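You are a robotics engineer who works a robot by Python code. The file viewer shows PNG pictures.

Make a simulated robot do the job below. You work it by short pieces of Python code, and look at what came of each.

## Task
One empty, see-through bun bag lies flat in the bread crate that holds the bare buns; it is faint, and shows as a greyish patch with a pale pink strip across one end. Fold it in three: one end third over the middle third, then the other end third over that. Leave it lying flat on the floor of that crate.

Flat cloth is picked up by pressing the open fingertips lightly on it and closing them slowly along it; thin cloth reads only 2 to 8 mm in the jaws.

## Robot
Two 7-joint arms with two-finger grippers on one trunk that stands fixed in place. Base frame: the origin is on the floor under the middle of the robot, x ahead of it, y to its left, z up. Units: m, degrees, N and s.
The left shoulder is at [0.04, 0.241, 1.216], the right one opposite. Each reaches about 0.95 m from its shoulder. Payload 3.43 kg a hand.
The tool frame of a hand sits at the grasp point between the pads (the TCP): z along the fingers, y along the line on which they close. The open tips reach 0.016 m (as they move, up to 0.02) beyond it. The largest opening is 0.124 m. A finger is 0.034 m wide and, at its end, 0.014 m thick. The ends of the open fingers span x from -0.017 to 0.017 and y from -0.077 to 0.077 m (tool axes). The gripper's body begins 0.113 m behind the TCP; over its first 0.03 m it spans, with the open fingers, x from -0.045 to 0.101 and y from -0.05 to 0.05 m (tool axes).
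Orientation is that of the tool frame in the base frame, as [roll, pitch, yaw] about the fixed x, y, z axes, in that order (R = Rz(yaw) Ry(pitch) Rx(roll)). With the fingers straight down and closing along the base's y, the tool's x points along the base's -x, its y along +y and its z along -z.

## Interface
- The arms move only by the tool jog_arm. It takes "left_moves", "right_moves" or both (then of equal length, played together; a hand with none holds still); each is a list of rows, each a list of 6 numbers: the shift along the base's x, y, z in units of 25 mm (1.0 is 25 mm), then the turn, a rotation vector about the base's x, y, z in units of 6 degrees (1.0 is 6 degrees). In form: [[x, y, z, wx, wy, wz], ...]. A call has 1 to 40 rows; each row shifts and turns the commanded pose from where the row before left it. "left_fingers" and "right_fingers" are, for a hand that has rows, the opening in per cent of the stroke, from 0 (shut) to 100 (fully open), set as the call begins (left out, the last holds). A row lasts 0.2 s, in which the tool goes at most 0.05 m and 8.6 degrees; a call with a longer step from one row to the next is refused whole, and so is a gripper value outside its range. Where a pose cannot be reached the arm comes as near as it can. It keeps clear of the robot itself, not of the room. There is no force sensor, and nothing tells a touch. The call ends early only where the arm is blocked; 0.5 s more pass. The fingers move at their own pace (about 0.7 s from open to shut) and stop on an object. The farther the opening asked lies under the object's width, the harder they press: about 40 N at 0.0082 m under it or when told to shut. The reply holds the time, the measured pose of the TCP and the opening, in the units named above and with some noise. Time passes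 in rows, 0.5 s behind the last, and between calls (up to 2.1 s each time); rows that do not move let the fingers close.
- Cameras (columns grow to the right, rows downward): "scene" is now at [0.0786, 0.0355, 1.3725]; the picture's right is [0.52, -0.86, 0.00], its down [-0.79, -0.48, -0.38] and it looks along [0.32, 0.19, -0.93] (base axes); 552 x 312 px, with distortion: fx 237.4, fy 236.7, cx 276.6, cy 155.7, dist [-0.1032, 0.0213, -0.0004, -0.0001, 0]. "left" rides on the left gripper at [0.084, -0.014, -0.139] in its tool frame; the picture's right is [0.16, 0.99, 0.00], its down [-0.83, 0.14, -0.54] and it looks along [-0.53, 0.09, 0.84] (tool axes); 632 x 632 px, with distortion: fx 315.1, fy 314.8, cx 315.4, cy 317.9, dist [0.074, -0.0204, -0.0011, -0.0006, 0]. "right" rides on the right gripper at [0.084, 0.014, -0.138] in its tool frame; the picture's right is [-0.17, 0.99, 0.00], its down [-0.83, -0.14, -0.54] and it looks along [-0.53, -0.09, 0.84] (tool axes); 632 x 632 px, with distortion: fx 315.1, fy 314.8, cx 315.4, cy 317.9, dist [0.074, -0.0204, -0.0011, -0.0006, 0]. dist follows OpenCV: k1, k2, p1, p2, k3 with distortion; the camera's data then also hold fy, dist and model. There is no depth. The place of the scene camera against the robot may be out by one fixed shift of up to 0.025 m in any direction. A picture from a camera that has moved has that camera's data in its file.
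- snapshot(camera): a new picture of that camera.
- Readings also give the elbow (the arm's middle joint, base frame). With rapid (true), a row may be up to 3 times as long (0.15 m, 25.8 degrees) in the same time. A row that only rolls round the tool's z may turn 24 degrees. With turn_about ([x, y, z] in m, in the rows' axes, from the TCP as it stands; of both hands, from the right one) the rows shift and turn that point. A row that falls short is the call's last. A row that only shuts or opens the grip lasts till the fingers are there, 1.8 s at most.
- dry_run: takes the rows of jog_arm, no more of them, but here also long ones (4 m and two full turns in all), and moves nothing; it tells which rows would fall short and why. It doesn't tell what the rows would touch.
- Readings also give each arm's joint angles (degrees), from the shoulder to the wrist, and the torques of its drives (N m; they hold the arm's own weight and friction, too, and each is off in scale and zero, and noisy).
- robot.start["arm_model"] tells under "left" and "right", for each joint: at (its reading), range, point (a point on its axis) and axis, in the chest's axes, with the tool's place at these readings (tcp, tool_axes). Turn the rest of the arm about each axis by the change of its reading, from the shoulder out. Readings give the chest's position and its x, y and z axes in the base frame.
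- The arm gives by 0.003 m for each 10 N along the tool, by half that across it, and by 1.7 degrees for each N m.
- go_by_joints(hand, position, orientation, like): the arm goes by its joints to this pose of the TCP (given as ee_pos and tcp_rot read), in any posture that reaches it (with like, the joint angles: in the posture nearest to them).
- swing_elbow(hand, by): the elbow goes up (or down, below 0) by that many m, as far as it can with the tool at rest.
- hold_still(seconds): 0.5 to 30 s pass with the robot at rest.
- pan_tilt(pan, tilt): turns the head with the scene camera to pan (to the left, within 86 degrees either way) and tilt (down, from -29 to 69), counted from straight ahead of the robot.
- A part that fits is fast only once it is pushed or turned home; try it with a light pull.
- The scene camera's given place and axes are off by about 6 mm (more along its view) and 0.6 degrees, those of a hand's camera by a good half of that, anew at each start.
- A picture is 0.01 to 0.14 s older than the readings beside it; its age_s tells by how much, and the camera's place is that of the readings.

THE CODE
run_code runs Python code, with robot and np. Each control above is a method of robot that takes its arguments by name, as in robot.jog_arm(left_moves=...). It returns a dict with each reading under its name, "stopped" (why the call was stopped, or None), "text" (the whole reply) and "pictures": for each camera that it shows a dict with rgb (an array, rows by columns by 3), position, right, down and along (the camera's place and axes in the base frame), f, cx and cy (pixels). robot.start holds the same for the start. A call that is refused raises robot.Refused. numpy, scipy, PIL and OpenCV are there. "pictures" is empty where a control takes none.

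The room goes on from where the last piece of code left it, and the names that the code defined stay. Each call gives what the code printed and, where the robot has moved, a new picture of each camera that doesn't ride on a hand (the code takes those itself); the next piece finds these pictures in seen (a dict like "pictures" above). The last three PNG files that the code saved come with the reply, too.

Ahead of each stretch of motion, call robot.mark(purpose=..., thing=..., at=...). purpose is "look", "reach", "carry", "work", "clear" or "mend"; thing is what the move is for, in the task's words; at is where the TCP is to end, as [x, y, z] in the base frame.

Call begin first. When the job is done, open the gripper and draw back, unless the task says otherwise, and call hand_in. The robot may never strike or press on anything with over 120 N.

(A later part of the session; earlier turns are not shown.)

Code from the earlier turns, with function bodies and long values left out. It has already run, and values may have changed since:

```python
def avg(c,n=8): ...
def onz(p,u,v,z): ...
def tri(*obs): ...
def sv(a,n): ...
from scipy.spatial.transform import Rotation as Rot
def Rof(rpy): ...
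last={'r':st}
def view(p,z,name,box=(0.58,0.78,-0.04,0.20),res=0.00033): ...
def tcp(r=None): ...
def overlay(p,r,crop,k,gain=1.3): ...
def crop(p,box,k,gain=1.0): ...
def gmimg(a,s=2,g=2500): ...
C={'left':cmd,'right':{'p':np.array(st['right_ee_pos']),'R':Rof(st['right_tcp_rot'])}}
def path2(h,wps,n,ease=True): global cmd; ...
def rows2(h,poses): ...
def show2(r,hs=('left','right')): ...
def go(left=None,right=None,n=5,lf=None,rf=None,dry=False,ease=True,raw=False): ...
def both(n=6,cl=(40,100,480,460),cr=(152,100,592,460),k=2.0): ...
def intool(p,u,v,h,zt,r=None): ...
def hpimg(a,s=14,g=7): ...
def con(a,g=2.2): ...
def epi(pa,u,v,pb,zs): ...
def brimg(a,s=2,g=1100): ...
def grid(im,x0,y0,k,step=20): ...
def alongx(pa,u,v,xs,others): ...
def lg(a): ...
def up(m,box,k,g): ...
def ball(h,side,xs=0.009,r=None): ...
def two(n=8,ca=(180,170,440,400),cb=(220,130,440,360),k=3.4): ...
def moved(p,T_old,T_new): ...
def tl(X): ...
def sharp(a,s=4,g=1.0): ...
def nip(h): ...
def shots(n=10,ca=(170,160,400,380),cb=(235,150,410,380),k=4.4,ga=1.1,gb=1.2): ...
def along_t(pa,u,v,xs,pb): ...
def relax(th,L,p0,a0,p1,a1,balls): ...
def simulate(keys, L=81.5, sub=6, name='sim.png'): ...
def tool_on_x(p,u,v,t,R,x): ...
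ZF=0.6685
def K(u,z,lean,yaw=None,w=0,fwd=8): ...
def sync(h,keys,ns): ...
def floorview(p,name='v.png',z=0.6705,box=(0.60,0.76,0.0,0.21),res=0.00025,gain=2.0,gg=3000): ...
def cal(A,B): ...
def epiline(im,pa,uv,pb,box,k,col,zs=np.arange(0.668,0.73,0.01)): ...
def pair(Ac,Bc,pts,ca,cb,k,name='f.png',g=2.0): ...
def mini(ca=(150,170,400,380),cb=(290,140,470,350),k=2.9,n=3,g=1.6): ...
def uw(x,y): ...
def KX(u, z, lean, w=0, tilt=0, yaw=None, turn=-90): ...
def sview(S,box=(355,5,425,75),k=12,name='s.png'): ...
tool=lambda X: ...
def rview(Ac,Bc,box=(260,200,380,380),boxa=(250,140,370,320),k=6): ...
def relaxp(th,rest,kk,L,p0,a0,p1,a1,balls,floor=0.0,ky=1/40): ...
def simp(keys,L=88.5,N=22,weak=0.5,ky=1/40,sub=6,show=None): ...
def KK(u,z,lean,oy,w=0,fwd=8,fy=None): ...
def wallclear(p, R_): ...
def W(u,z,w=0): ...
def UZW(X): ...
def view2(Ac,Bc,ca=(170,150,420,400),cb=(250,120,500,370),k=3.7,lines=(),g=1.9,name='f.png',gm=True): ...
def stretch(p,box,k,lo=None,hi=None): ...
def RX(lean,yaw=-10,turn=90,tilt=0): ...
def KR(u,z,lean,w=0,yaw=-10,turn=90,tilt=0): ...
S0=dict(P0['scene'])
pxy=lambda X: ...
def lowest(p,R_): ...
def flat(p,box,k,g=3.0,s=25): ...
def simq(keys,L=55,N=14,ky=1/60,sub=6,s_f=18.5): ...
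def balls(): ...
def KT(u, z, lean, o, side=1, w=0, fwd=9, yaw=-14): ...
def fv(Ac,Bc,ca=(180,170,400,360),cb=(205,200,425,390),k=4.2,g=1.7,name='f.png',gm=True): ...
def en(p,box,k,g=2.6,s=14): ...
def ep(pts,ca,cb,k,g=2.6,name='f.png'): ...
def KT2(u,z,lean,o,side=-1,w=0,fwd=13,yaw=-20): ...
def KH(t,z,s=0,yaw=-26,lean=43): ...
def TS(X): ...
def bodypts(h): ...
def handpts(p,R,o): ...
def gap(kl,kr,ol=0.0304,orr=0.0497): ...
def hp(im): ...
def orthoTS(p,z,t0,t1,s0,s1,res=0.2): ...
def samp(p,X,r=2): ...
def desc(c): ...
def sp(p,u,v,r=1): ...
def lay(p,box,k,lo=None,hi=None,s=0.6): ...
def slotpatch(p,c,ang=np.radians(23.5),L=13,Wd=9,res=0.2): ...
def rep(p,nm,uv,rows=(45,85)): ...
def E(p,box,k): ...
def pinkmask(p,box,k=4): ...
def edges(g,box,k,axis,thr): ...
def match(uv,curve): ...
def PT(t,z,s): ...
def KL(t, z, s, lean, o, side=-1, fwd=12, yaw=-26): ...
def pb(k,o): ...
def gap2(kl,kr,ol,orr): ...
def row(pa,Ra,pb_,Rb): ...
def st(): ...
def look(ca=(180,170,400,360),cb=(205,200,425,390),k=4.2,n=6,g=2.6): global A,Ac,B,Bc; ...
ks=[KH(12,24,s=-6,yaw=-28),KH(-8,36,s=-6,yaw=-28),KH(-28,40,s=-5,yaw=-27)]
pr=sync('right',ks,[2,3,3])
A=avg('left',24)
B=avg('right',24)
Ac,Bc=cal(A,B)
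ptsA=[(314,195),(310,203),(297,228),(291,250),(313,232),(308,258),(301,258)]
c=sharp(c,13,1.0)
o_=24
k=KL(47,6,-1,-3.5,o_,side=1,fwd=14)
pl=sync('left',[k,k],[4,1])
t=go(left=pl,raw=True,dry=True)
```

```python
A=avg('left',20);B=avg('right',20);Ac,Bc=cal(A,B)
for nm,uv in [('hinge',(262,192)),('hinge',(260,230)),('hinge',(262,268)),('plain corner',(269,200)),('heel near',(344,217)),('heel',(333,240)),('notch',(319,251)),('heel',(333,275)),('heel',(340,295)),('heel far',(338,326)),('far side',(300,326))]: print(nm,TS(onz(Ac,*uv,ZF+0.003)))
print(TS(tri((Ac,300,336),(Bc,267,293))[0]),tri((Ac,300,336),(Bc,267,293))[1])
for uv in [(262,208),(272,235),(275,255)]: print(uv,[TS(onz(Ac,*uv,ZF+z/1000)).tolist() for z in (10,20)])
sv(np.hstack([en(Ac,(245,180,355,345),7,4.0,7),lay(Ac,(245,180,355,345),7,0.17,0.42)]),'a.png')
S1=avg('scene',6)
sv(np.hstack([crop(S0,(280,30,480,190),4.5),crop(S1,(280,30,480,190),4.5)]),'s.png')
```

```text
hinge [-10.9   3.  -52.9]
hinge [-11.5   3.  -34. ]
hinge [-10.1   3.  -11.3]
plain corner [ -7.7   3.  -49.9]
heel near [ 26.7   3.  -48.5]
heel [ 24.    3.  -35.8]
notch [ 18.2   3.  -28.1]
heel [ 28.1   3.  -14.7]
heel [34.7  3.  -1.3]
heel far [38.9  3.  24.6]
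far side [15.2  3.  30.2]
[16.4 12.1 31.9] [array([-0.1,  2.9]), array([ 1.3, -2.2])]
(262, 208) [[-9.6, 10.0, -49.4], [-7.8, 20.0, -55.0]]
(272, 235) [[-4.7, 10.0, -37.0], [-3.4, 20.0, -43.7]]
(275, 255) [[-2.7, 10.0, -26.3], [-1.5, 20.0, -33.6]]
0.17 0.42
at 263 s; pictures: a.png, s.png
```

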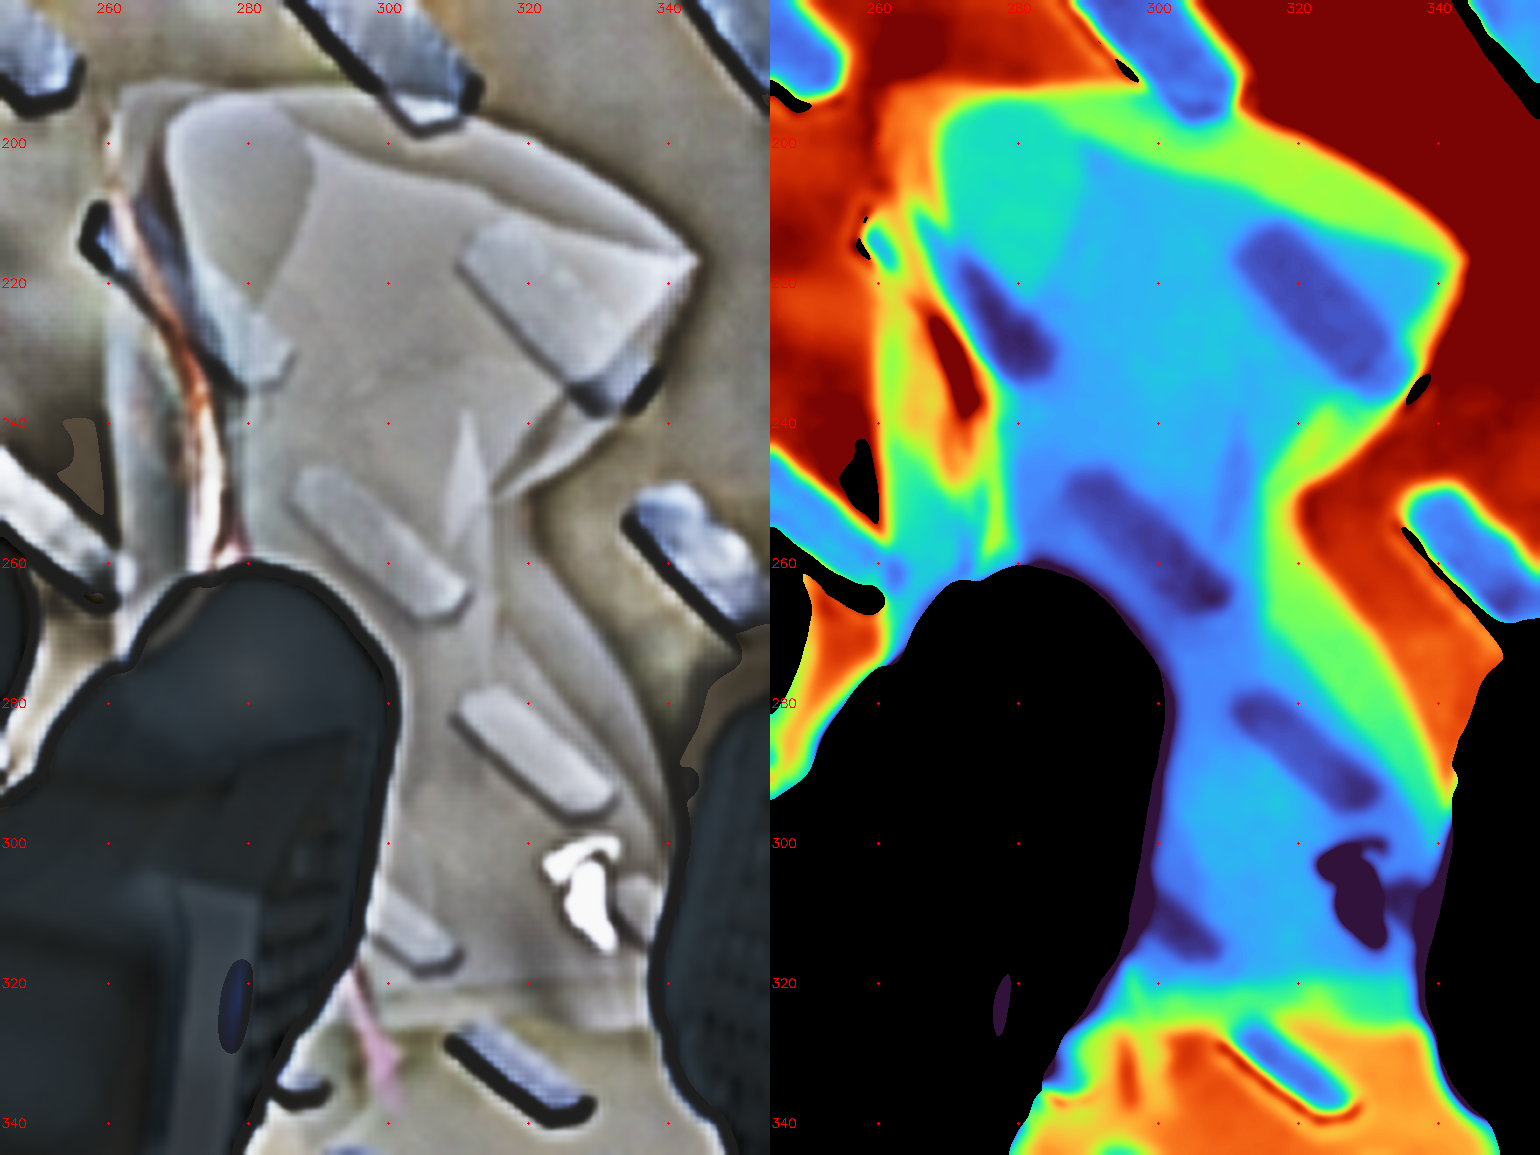

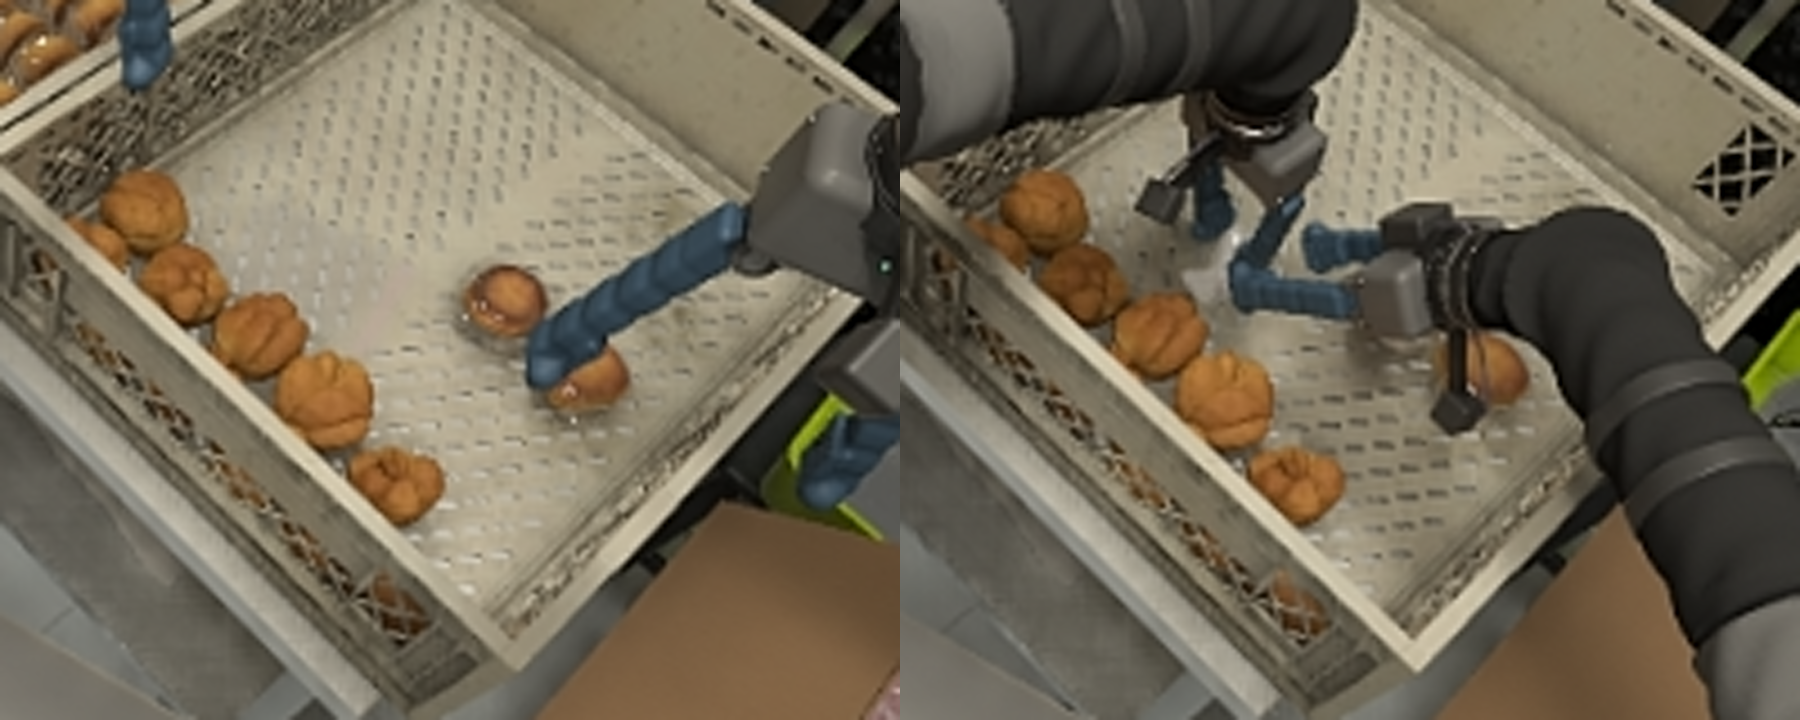

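```python
o_=24
ks=[KL(7,15,-1,-1,o_,fwd=14),KL(14,25,-3,1,o_,fwd=13),KL(30,36,-6,3,o_,fwd=12)]
pl=sync('left',ks,[2,2,3])
t=go(left=pl,raw=True,dry=True)
if 'every row' in t:
    robot.mark(purpose='mend',thing='bun bag: pin it to wipe the pink flap open',at=[float(v) for v in ks[-1][0]])
    go(left=pl,raw=True);st();look(ca=(170,160,390,350),cb=(205,190,425,380),n=12)
```

```text
every row is in reach
t 264.8 stopped None
  left [0.7069, 0.0967, 0.7221] err mm [-2.9 -0.4  5.8] rot err [ 1.9 -1.1 -0.2] open 0.0239 tau [27.71, 0.11, 6.85, 5.92] q [59.7, 5.7, -67.0, 40.3, 72.0, -79.6, 29.7] elb [0.3635, 0.2512, 1.0404]
[[29.0, 41.0, -17.2], [28.6, 44.8, 0.4], [71.3, 44.9, -17.1], [70.9, 48.6, 0.5], [-34.8, 32.9, 30.2], [-21.7, 45.3, 30.5], [-33.4, 33.1, -44.1], [-20.4, 45.4, -43.8]]
at 265 s; pictures: scene, f.png
```

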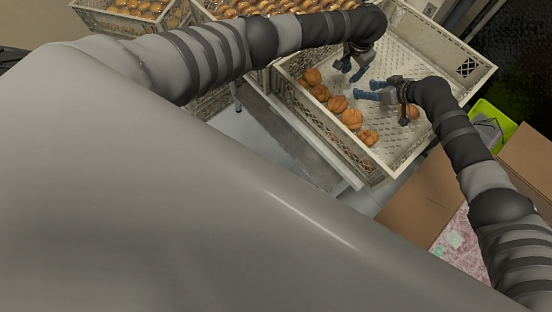

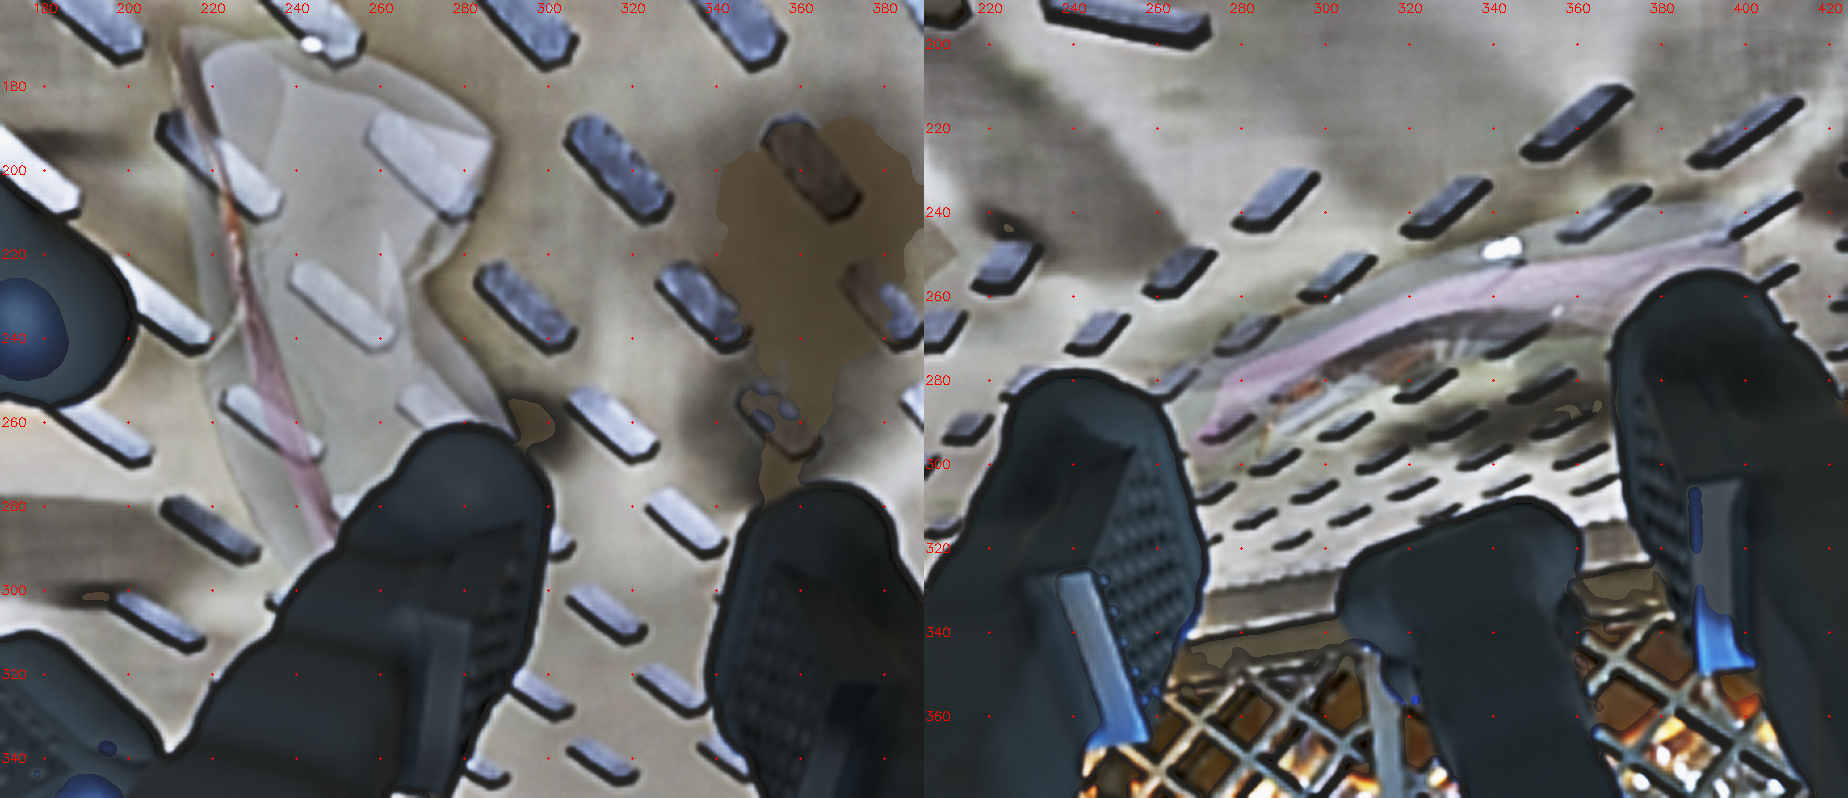

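```python
def meas(h,n=12):
    rs=[robot.snapshot(camera=h) for _ in range(n)]
    return np.mean([q[h+'_ee_pos'] for q in rs],0),Rot.concatenate([Rof(q[h+'_tcp_rot']) for q in rs]).mean()
for h in('left','right'):
    p_,R_=meas(h);print(h,((p_-C[h]['p'])*1000).round(1),(R_*C[h]['R'].inv()).as_rotvec(degrees=True).round(2))
p_,R_=meas('left');C['left']['p']=p_-np.array([-0.0004,0.0003,0.0005]);C['left']['R']=R_
A=avg('left',24);B=avg('right',24);Ac,Bc=cal(A,B)
ep([(211,167),(222,205),(227,230),(216,247),(222,268),(233,288),(238,250),(246,280)],(195,155,305,305),(255,225,415,310),6.6,g=3.5)
sv(np.hstack([en(Ac,(195,155,305,305),7.5,4.0,7),lay(Ac,(195,155,305,305),7.5,0.17,0.42)]),'a.png')
sv(en(Bc,(255,225,415,310),11.5,3.5,8),'b.png')
```

```text
Traceback (most recent call last):
  File "code167", line 6, in <module>
    p_,R_=meas(h);print(h,((p_-C[h]['p'])*1000).round(1),(R_*C[h]['R'].inv()).as_rotvec(degrees=True).round(2))
          ~~~~^^^
  File "code167", line 4, in meas
    return np.mean([q[h+'_ee_pos'] for q in rs],0),Rot.concatenate([Rof(q[h+'_tcp_rot']) for q in rs]).mean()
                    ~^^^^^^^^^^^^^
KeyError: 'left_ee_pos'
at 265 s; pictures: none, as the robot has not moved
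```

```python
r=last['r']
for h in('left','right'):
    p_,R_=np.array(r[h+'_ee_pos']),Rof(r[h+'_tcp_rot']);print(h,((p_-C[h]['p'])*1000).round(1),(R_*C[h]['R'].inv()).as_rotvec(degrees=True).round(2))
C['left']['p']=np.array(r['left_ee_pos'])-np.array([-0.0005,0.0002,0.0006]);C['left']['R']=Rot.from_rotvec(np.radians([0.2,-0.25,0.1]))*Rof(r['left_tcp_rot'])
A=avg('left',24);B=avg('right',24);Ac,Bc=cal(A,B)
ep([(211,167),(222,205),(227,230),(216,247),(222,268),(233,288),(238,250)],(195,155,305,305),(255,225,415,310),6.6,g=3.5)
sv(np.hstack([en(Ac,(195,155,305,305),7.5,4.0,7),lay(Ac,(195,155,305,305),7.5,0.17,0.42)]),'a.png')
sv(en(Bc,(255,225,415,310),11.5,3.5,8),'b.png')
```

```text
left [-2.9 -0.4  5.8] [ 1.89 -1.09 -0.2 ]
right [-1.4  1.1 -0.9] [ 0.42 -0.05 -0.06]
0.17 0.42
at 265 s; pictures: f.png, a.png, b.png
```

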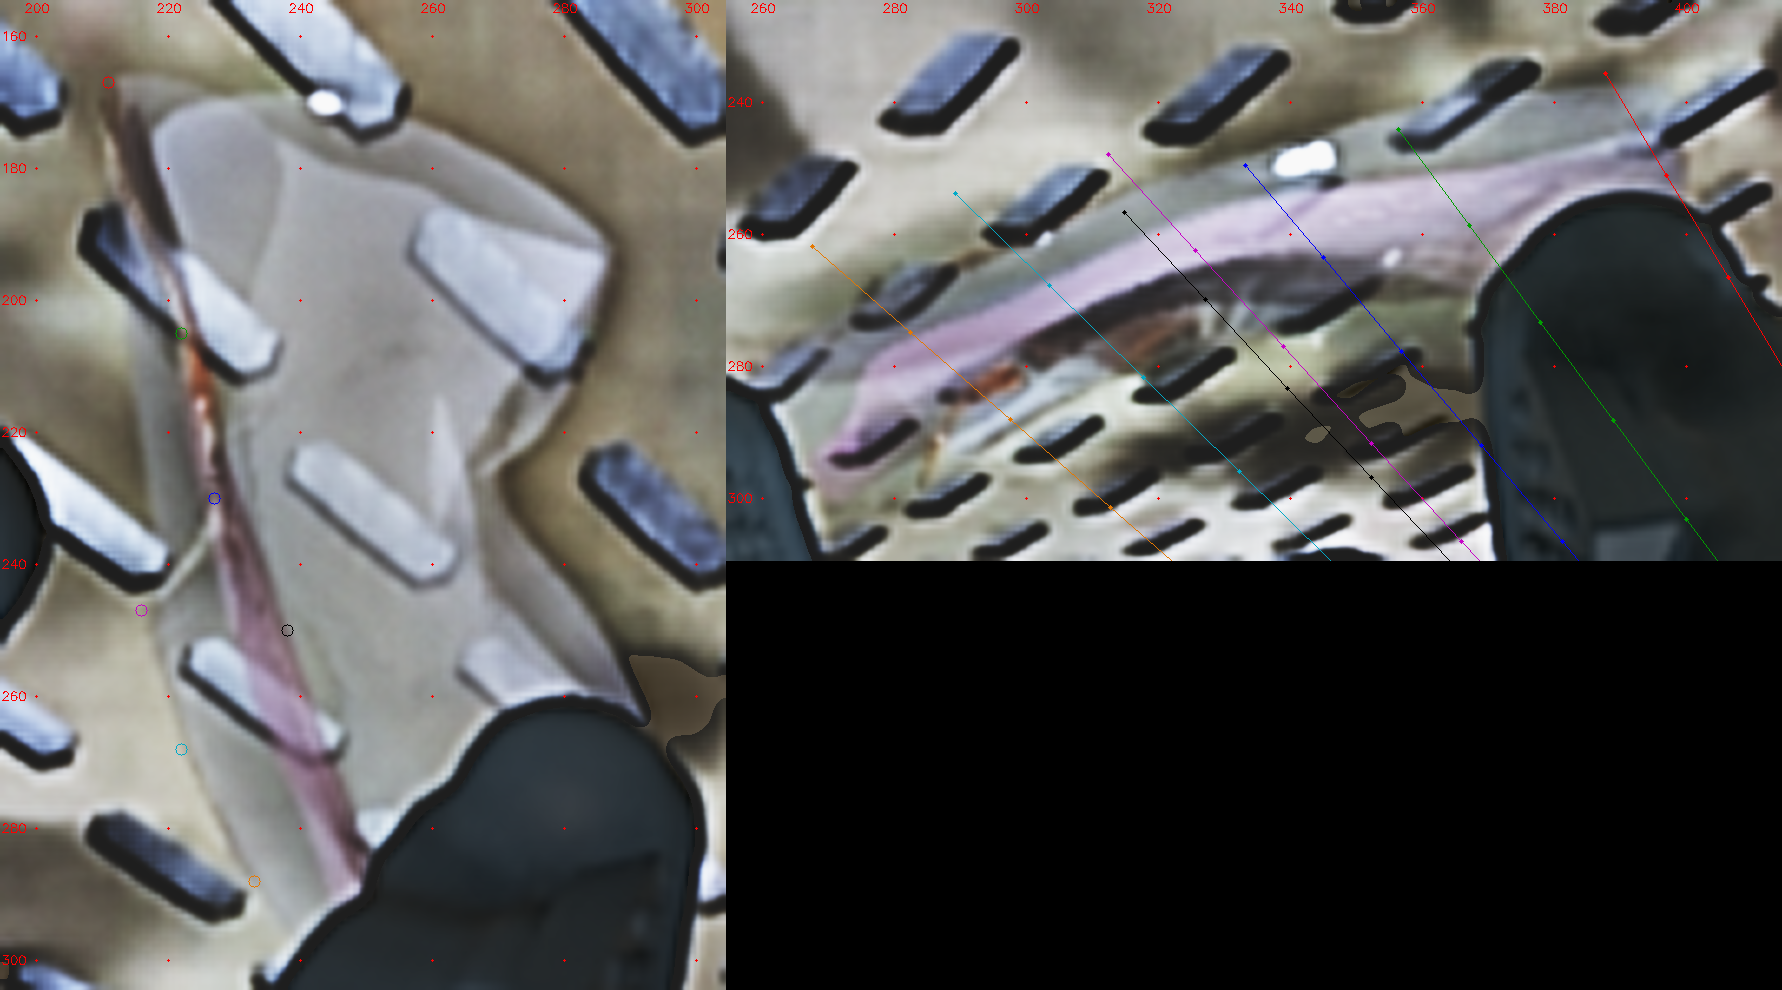

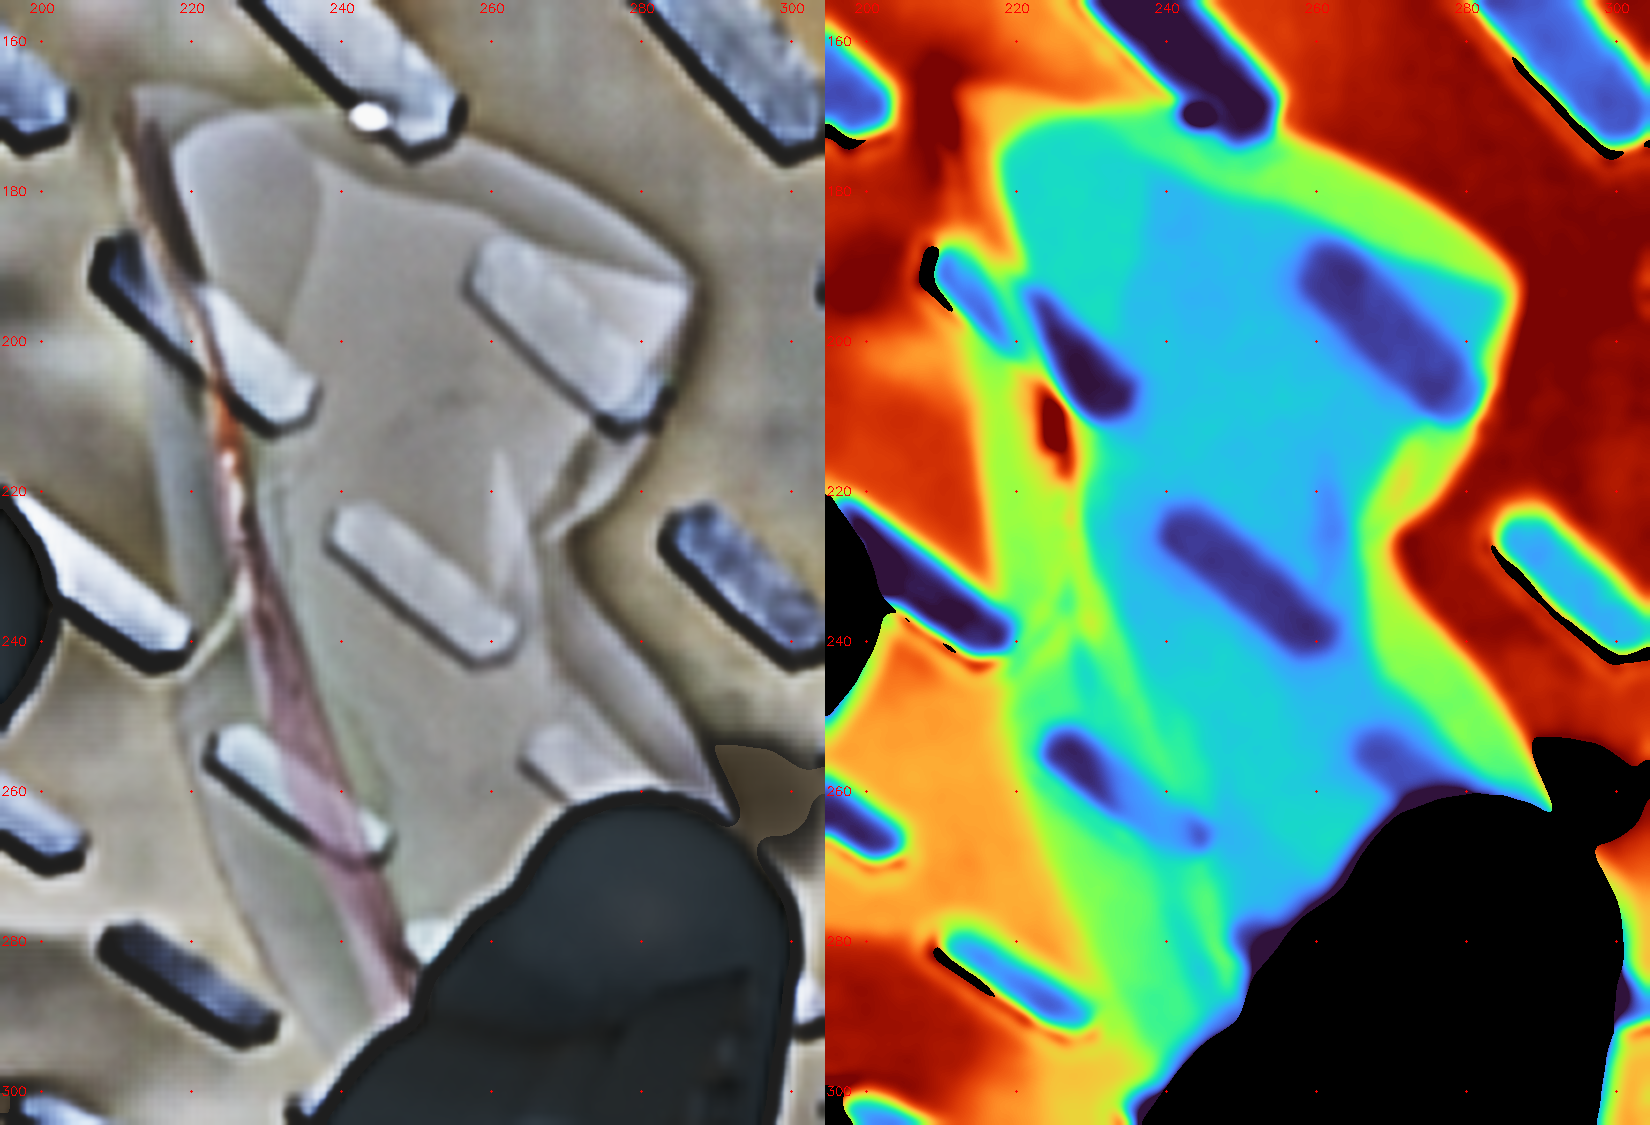

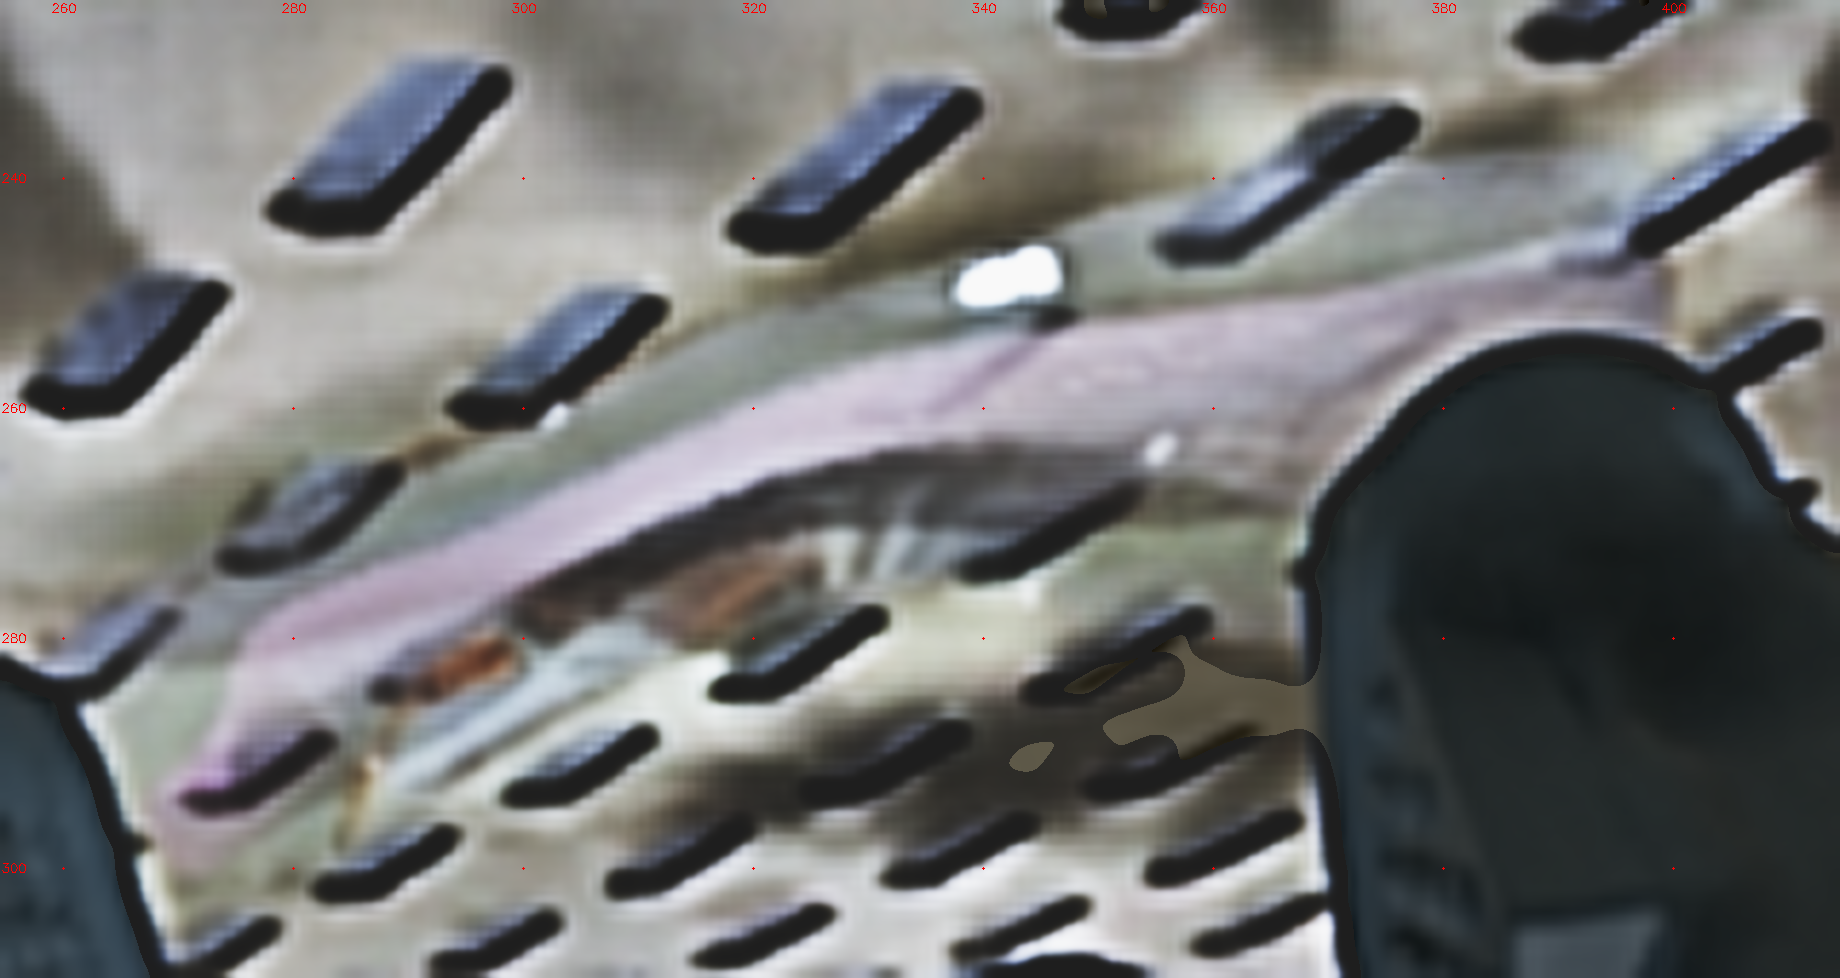

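```python
o_=62
kl1=KL(24,38,-8,3,o_,fwd=12); kl2=KL(16,24,-8,3,o_,fwd=12); kl3=KL(15.5,5.5,-8,3,o_,fwd=12)
kr1=KH(-5,48,s=-8,yaw=-25); kr2=KH(30,44,s=-9,yaw=-24); kr3=KH(34,32,s=-9,yaw=-24); kr4=KH(34.5,22,s=-9,yaw=-24)
pl=sync('left',[kl1,kl2,kl3,kl3],[4,2,3,5]); pr=sync('right',[kr1,kr2,kr3,kr4],[5,4,2,3])
pl_true=[(k[0]+[0,0,max(0,11.2-pb(k,o_)[0][1])/1000],k[1]) for k in pl]
print([gap2(a,b,o_,53) for a,b in zip(pl_true,pr)]);print([wallclear(*k) for k in pl][::2])
t=go(left=pl,right=pr,raw=True,dry=True)
print([TS(kr4[0]+kr4[1].apply([xs,sd*(0.0265+0.0093),0.009])).tolist() for sd in(-1,1) for xs in(0.009,-0.009)])
```

```text
['fingers 12.6 body 64.0', 'fingers 13.3 body 66.0', 'fingers 11.3 body 64.9', 'fingers 7.3 body 61.1', 'fingers 3.9 body 51.2', 'fingers 2.2 body 38.2', 'fingers 0.8 body 26.4', 'fingers 1.5 body 16.7', 'fingers 1.4 body 11.4', 'fingers 1.2 body 10.3', 'fingers 1.5 body 8.3', 'fingers 1.0 body 8.2', 'fingers 1.9 body 8.3', 'fingers 1.6 body 7.3']
[(38, 249), (29, 258), (32, 256), (36, 251), (36, 250), (36, 250), (36, 250)]
every row is in reach
[[29.2, 15.9, 27.0], [42.3, 28.1, 26.6], [26.6, 15.9, -44.5], [39.8, 28.1, -45.0]]
at 265 s; pictures: scene
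```

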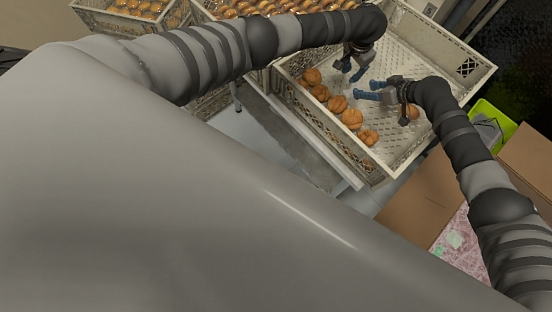

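```python
def handpts(p,R,o):
    f=[(x*(1 if z>-0.019 else 0.78),s*(o/2+y),z) for s in(-1,1) for x in np.linspace(-0.018,0.018,7) for y in(0,0.009,0.019) for z in np.arange(0.018,-0.114,-0.006)]
    b=[(x,y,z) for x in np.linspace(-0.047,0.101,15) for y in np.linspace(-0.056,0.056,11) for z in (-0.113,-0.128,-0.143)]+[(x,y,z) for x in np.linspace(-0.045,0.045,7) for y in np.linspace(-0.05,0.05,7) for z in np.arange(-0.15,-0.28,-0.015)]
    return np.array(p)+R.apply(np.array(f+b))
o_=66
kl1=KL(24,38,-6,3,o_,fwd=12); kl2=KL(16.5,24,-6,3,o_,fwd=12); kl3=KL(16,5.5,-6,3,o_,fwd=12)
kr1=KH(-5,48,s=-9,yaw=-25); kr2=KH(30,43,s=-9.5,yaw=-25); kr3=KH(34,32,s=-9.5,yaw=-24.5); kr4=KH(34.5,22,s=-9.5,yaw=-24.5)
pl=sync('left',[kl1,kl2,kl3,kl3],[4,2,3,5]); pr=sync('right',[kr1,kr2,kr3,kr4],[5,4,2,3])
pl_true=[(k[0]+[0,0,max(0,11.2-pb(k,o_)[0][1])/1000],k[1]) for k in pl]
gs=[gap2(a,b,o_,55.7) for a,b in zip(pl_true,pr)];print(gs);print([wallclear(*k) for k in pl][::2])
t=go(left=pl,right=pr,raw=True,dry=True)
if 'every row' in t and min(float(g_.split()[1]) for g_ in gs)>3:
    robot.mark(purpose='mend',thing='bun bag: pin it and wipe the pink flap open',at=[float(v) for v in kr4[0]])
    r=go(left=pl,right=pr,raw=True,lf=53);print(r['text'][:200]);st();look(ca=(170,180,390,370),cb=(205,170,425,360),n=12)
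```

```text
['fingers 12.2 body 64.6', 'fingers 14.0 body 67.3', 'fingers 12.9 body 66.6', 'fingers 10.3 body 63.1', 'fingers 8.1 body 53.2', 'fingers 6.8 body 40.5', 'fingers 4.1 body 29.7', 'fingers 1.5 body 19.5', 'fingers 1.5 body 13.7', 'fingers 1.3 body 11.2', 'fingers 2.1 body 9.6', 'fingers 2.2 body 9.9', 'fingers 3.3 body 10.3', 'fingers 3.1 body 9.5']
[(37, 249), (28, 259), (29, 258), (34, 253), (34, 252), (34, 252), (34, 252)]
every row is in reach
at 265 s; pictures: scene
```

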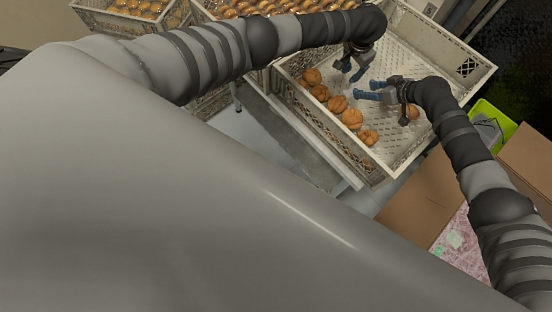

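```python
kr1=KH(-5,47,s=-13,yaw=-25); kr2=KH(30,42,s=-14,yaw=-25); kr3=KH(34,32,s=-12.5,yaw=-24.5); kr4=KH(34.5,22,s=-10.5,yaw=-24.5)
pr=sync('right',[kr1,kr2,kr3,kr4],[5,4,2,3])
gs=[gap2(a,b,o_,55.7) for a,b in zip(pl_true,pr)];print(gs)
t=go(left=pl,right=pr,raw=True,dry=True)
if 'every row' in t and min(float(g_.split()[1]) for g_ in gs)>3:
    robot.mark(purpose='mend',thing='bun bag: pin it and wipe the pink flap open',at=[float(v) for v in kr4[0]])
    r=go(left=pl,right=pr,raw=True,lf=53);print(r['text'][:200]);st();look(ca=(170,180,390,370),cb=(205,170,425,360),n=12)
```

```text
['fingers 12.2 body 64.3', 'fingers 14.3 body 67.0', 'fingers 12.8 body 66.3', 'fingers 8.2 body 63.0', 'fingers 5.4 body 53.3', 'fingers 4.3 body 40.6', 'fingers 3.5 body 29.7', 'fingers 4.0 body 19.1', 'fingers 3.9 body 13.4', 'fingers 4.0 body 10.9', 'fingers 3.6 body 9.4', 'fingers 3.8 body 9.8', 'fingers 3.9 body 10.3', 'fingers 3.9 body 9.6']
every row is in reach
t 268.0 stopped None
  left [0.7152, 0.1033, 0.693] err mm [ 2.4 -0.1  6.1] rot err [-0.6  0.3 -0.3] open 0.0655 tau [20.01, -0.28, 3.32, 3.81] q [60.6, -0.2, -64.2, 23.6, 73.2, -71.2, 16.3] elb [0.3651, 0.2129, 1.0456]
  right [0.6969, 0.0782, 0.6985] err mm [-0.8  0.2  1.4] rot err [ 0.3 -0.2 -0.2] open 0.0557 tau [23.31, -3.99, 2.8, 6.31] q [53.6, -5.4, -54.0, 22.2, 96.1, -48.9, -52.9] elb [0.3459, -0.1802, 1.0148]
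time_s: 268.0
left_ee_pos: [0.7152, 0.1033, 0.693]
left_tcp_rot: [177.6, 12.0, 153.2]
left_opening: 0.0655
left_joint angles: [60.6, -0.2, -64.2, 23.6, 73.2, -71.2, 16.3]
left_joint torques: [20.01, -
[[17.2, 12.1, -12.9], [17.0, 15.9, 4.8], [101.2, 15.6, -12.4], [101.0, 19.3, 5.2], [28.6, 17.3, 26.0], [41.7, 29.7, 25.7], [26.9, 17.2, -48.3], [40.0, 29.6, -48.6]]
at 268 s; pictures: scene, f.png
```

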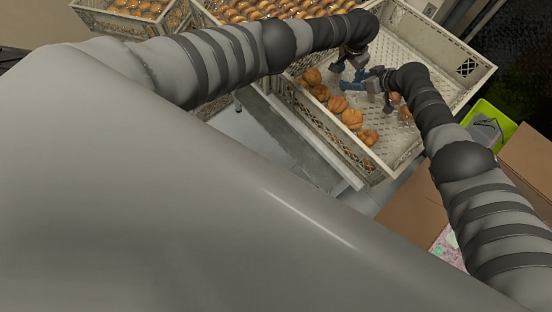

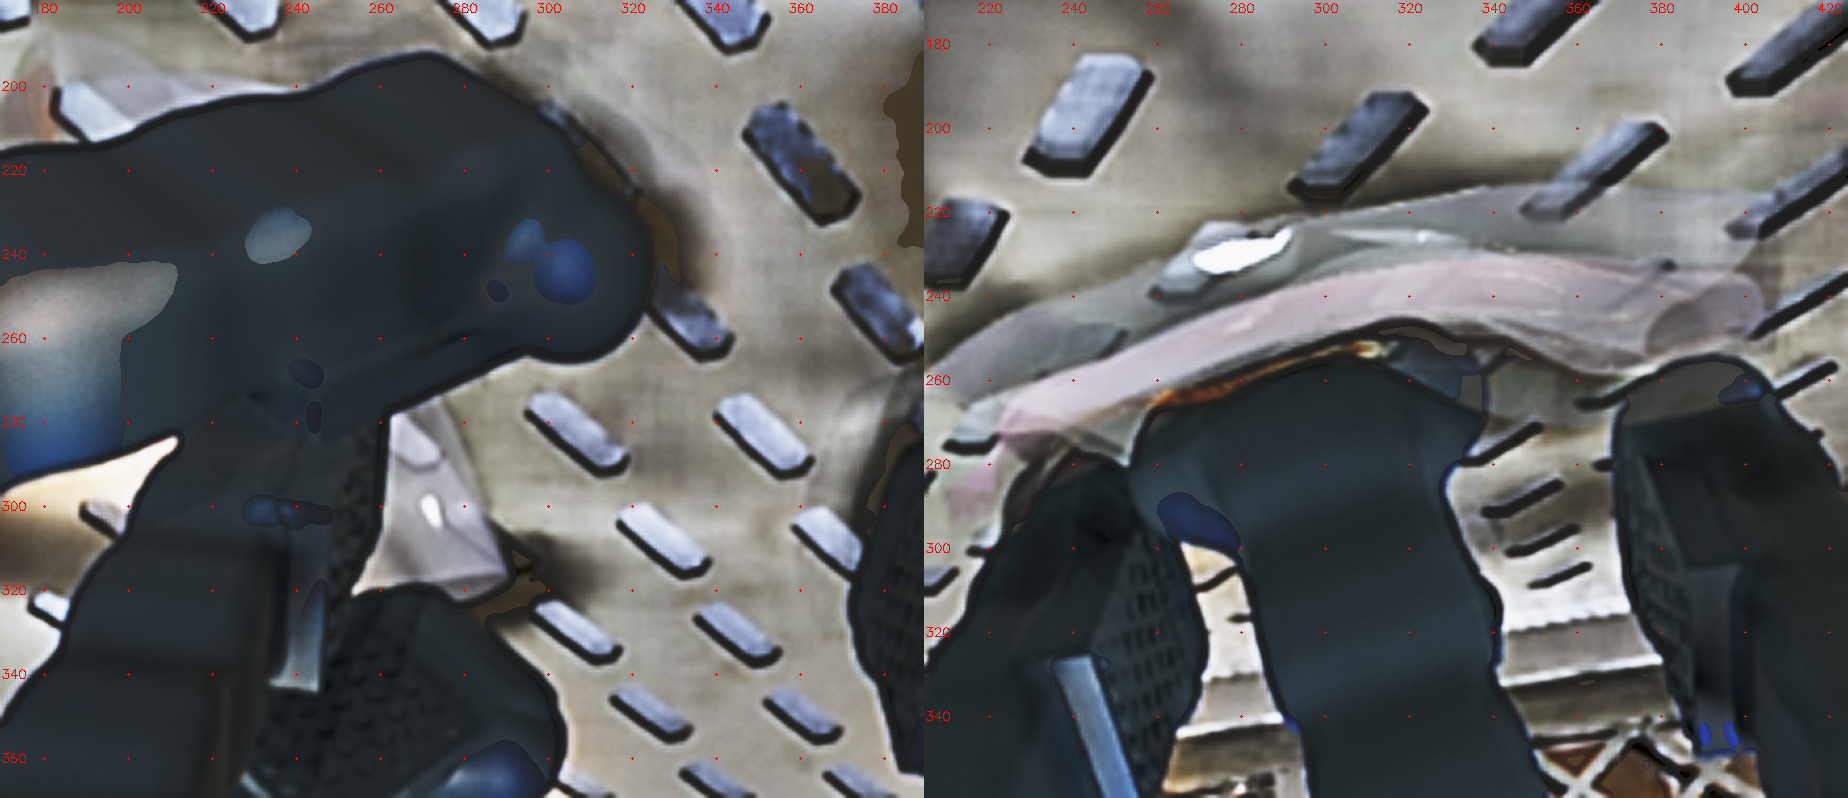

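```python
def bunclear(k):
    pts=np.array([(x,y,z) for x in np.linspace(0.064,0.103,5) for y in np.linspace(-0.008,0.036,5) for z in np.linspace(-0.155,-0.113,5)]+[(x,y,z) for x in(-0.047,0.047) for y in np.linspace(-0.056,0.056,5) for z in(-0.113,-0.14)])
    X=k[0]+k[1].apply(pts);o=[]
    for c in((0.717,-0.067),(0.68,-0.145)):
        q=X-np.array([*c,ZF+0.018]);d=np.linalg.norm(q/np.array([0.044,0.044,0.030]),axis=1);o.append(round(float((np.linalg.norm(q,axis=1)*(1-1/d)).min()*1000)))
    return o
print('earlier',bunclear(KH(12.5,14.5)),bunclear(KH(-28,40,s=-5,yaw=-27)))
ks=[KH(27,20.5,s=-10.5,yaw=-24.5),KH(12,20,s=-10,yaw=-24,lean=41),KH(-4,18.5,s=-9,yaw=-21,lean=37)]
pr=sync('right',ks,[2,4,5])
kl=(np.array(last['r']['left_ee_pos']),Rof(last['r']['left_tcp_rot']))
gs=[gap2(kl,b,o_,55.7) for b in pr];print(gs);print([bunclear(k) for k in ks],bunclear(KH(-25,14,s=-6,yaw=-18,lean=32)))
t=go(right=pr,raw=True,dry=True)
if 'every row' in t and min(float(g_.split()[1]) for g_ in gs)>3 and min(min(bunclear(k)) for k in ks)>3:
    robot.mark(purpose='mend',thing='bun bag: wipe the pink flap open',at=[float(v) for v in ks[-1][0]])
    r=go(right=pr,raw=True);st();look(ca=(110,160,330,350),cb=(205,190,425,380),n=12)
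```

```text
earlier [26, 31] [64, 44]
['fingers 2.9 body 15.6', 'fingers 3.4 body 19.3', 'fingers 2.0 body 21.9', 'fingers 3.5 body 24.6', 'fingers 2.4 body 27.2', 'fingers 3.3 body 29.6', 'fingers 4.1 body 31.0', 'fingers 2.8 body 32.4', 'fingers 3.8 body 33.6', 'fingers 4.3 body 34.6', 'fingers 4.1 body 35.6']
[[33, 45], [36, 39], [42, 33]] [49, 31]
every row is in reach
at 268 s; pictures: scene
```

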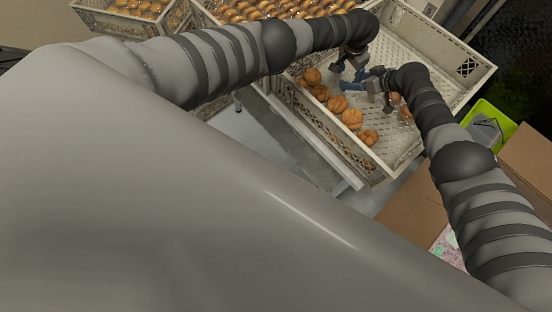

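```python
ks=[KH(28,20.5,s=-8.5,yaw=-25),KH(12,20,s=-8,yaw=-25,lean=42),KH(-4,18.8,s=-7.5,yaw=-21,lean=40)]
pr=sync('right',ks,[2,4,5])
gs=[gap2(kl,b,o_,55.7) for b in pr];print(gs);print([bunclear(k) for k in ks])
t=go(right=pr,raw=True,dry=True)
if 'every row' in t and min(float(g_.split()[1]) for g_ in gs)>2.8 and min(min(bunclear(k)) for k in ks)>3:
    robot.mark(purpose='mend',thing='bun bag: wipe the pink flap open',at=[float(v) for v in ks[-1][0]])
    r=go(right=pr,raw=True);st();look(ca=(110,160,330,350),cb=(205,190,425,380),n=12)
```

```text
['fingers 3.6 body 14.9', 'fingers 5.0 body 18.3', 'fingers 4.4 body 21.5', 'fingers 5.5 body 25.1', 'fingers 4.5 body 28.8', 'fingers 5.0 body 32.1', 'fingers 5.8 body 34.4', 'fingers 4.6 body 36.6', 'fingers 5.2 body 38.6', 'fingers 5.8 body 40.4', 'fingers 5.7 body 42.1']
[[32, 45], [34, 38], [37, 27]]
every row is in reach
t 271.1 stopped None
  right [0.6838, 0.0434, 0.6949] err mm [-0.2  1.1  0.7] rot err [ 0.1 -0.1  0. ] open 0.0557 tau [23.6, -1.73, 3.66, 6.04] q [51.8, 1.1, -55.9, 32.0, 94.8, -55.2, -47.5] elb [0.3378, -0.2236, 0.9996]
[[16.4, 12.1, -12.4], [16.1, 15.8, 5.2], [101.2, 15.4, -12.2], [101.0, 19.2, 5.4], [-6.7, 13.8, 29.4], [7.0, 25.4, 28.3], [-13.2, 13.7, -44.5], [0.5, 25.3, -45.8]]
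at 271 s; pictures: scene, f.png
```

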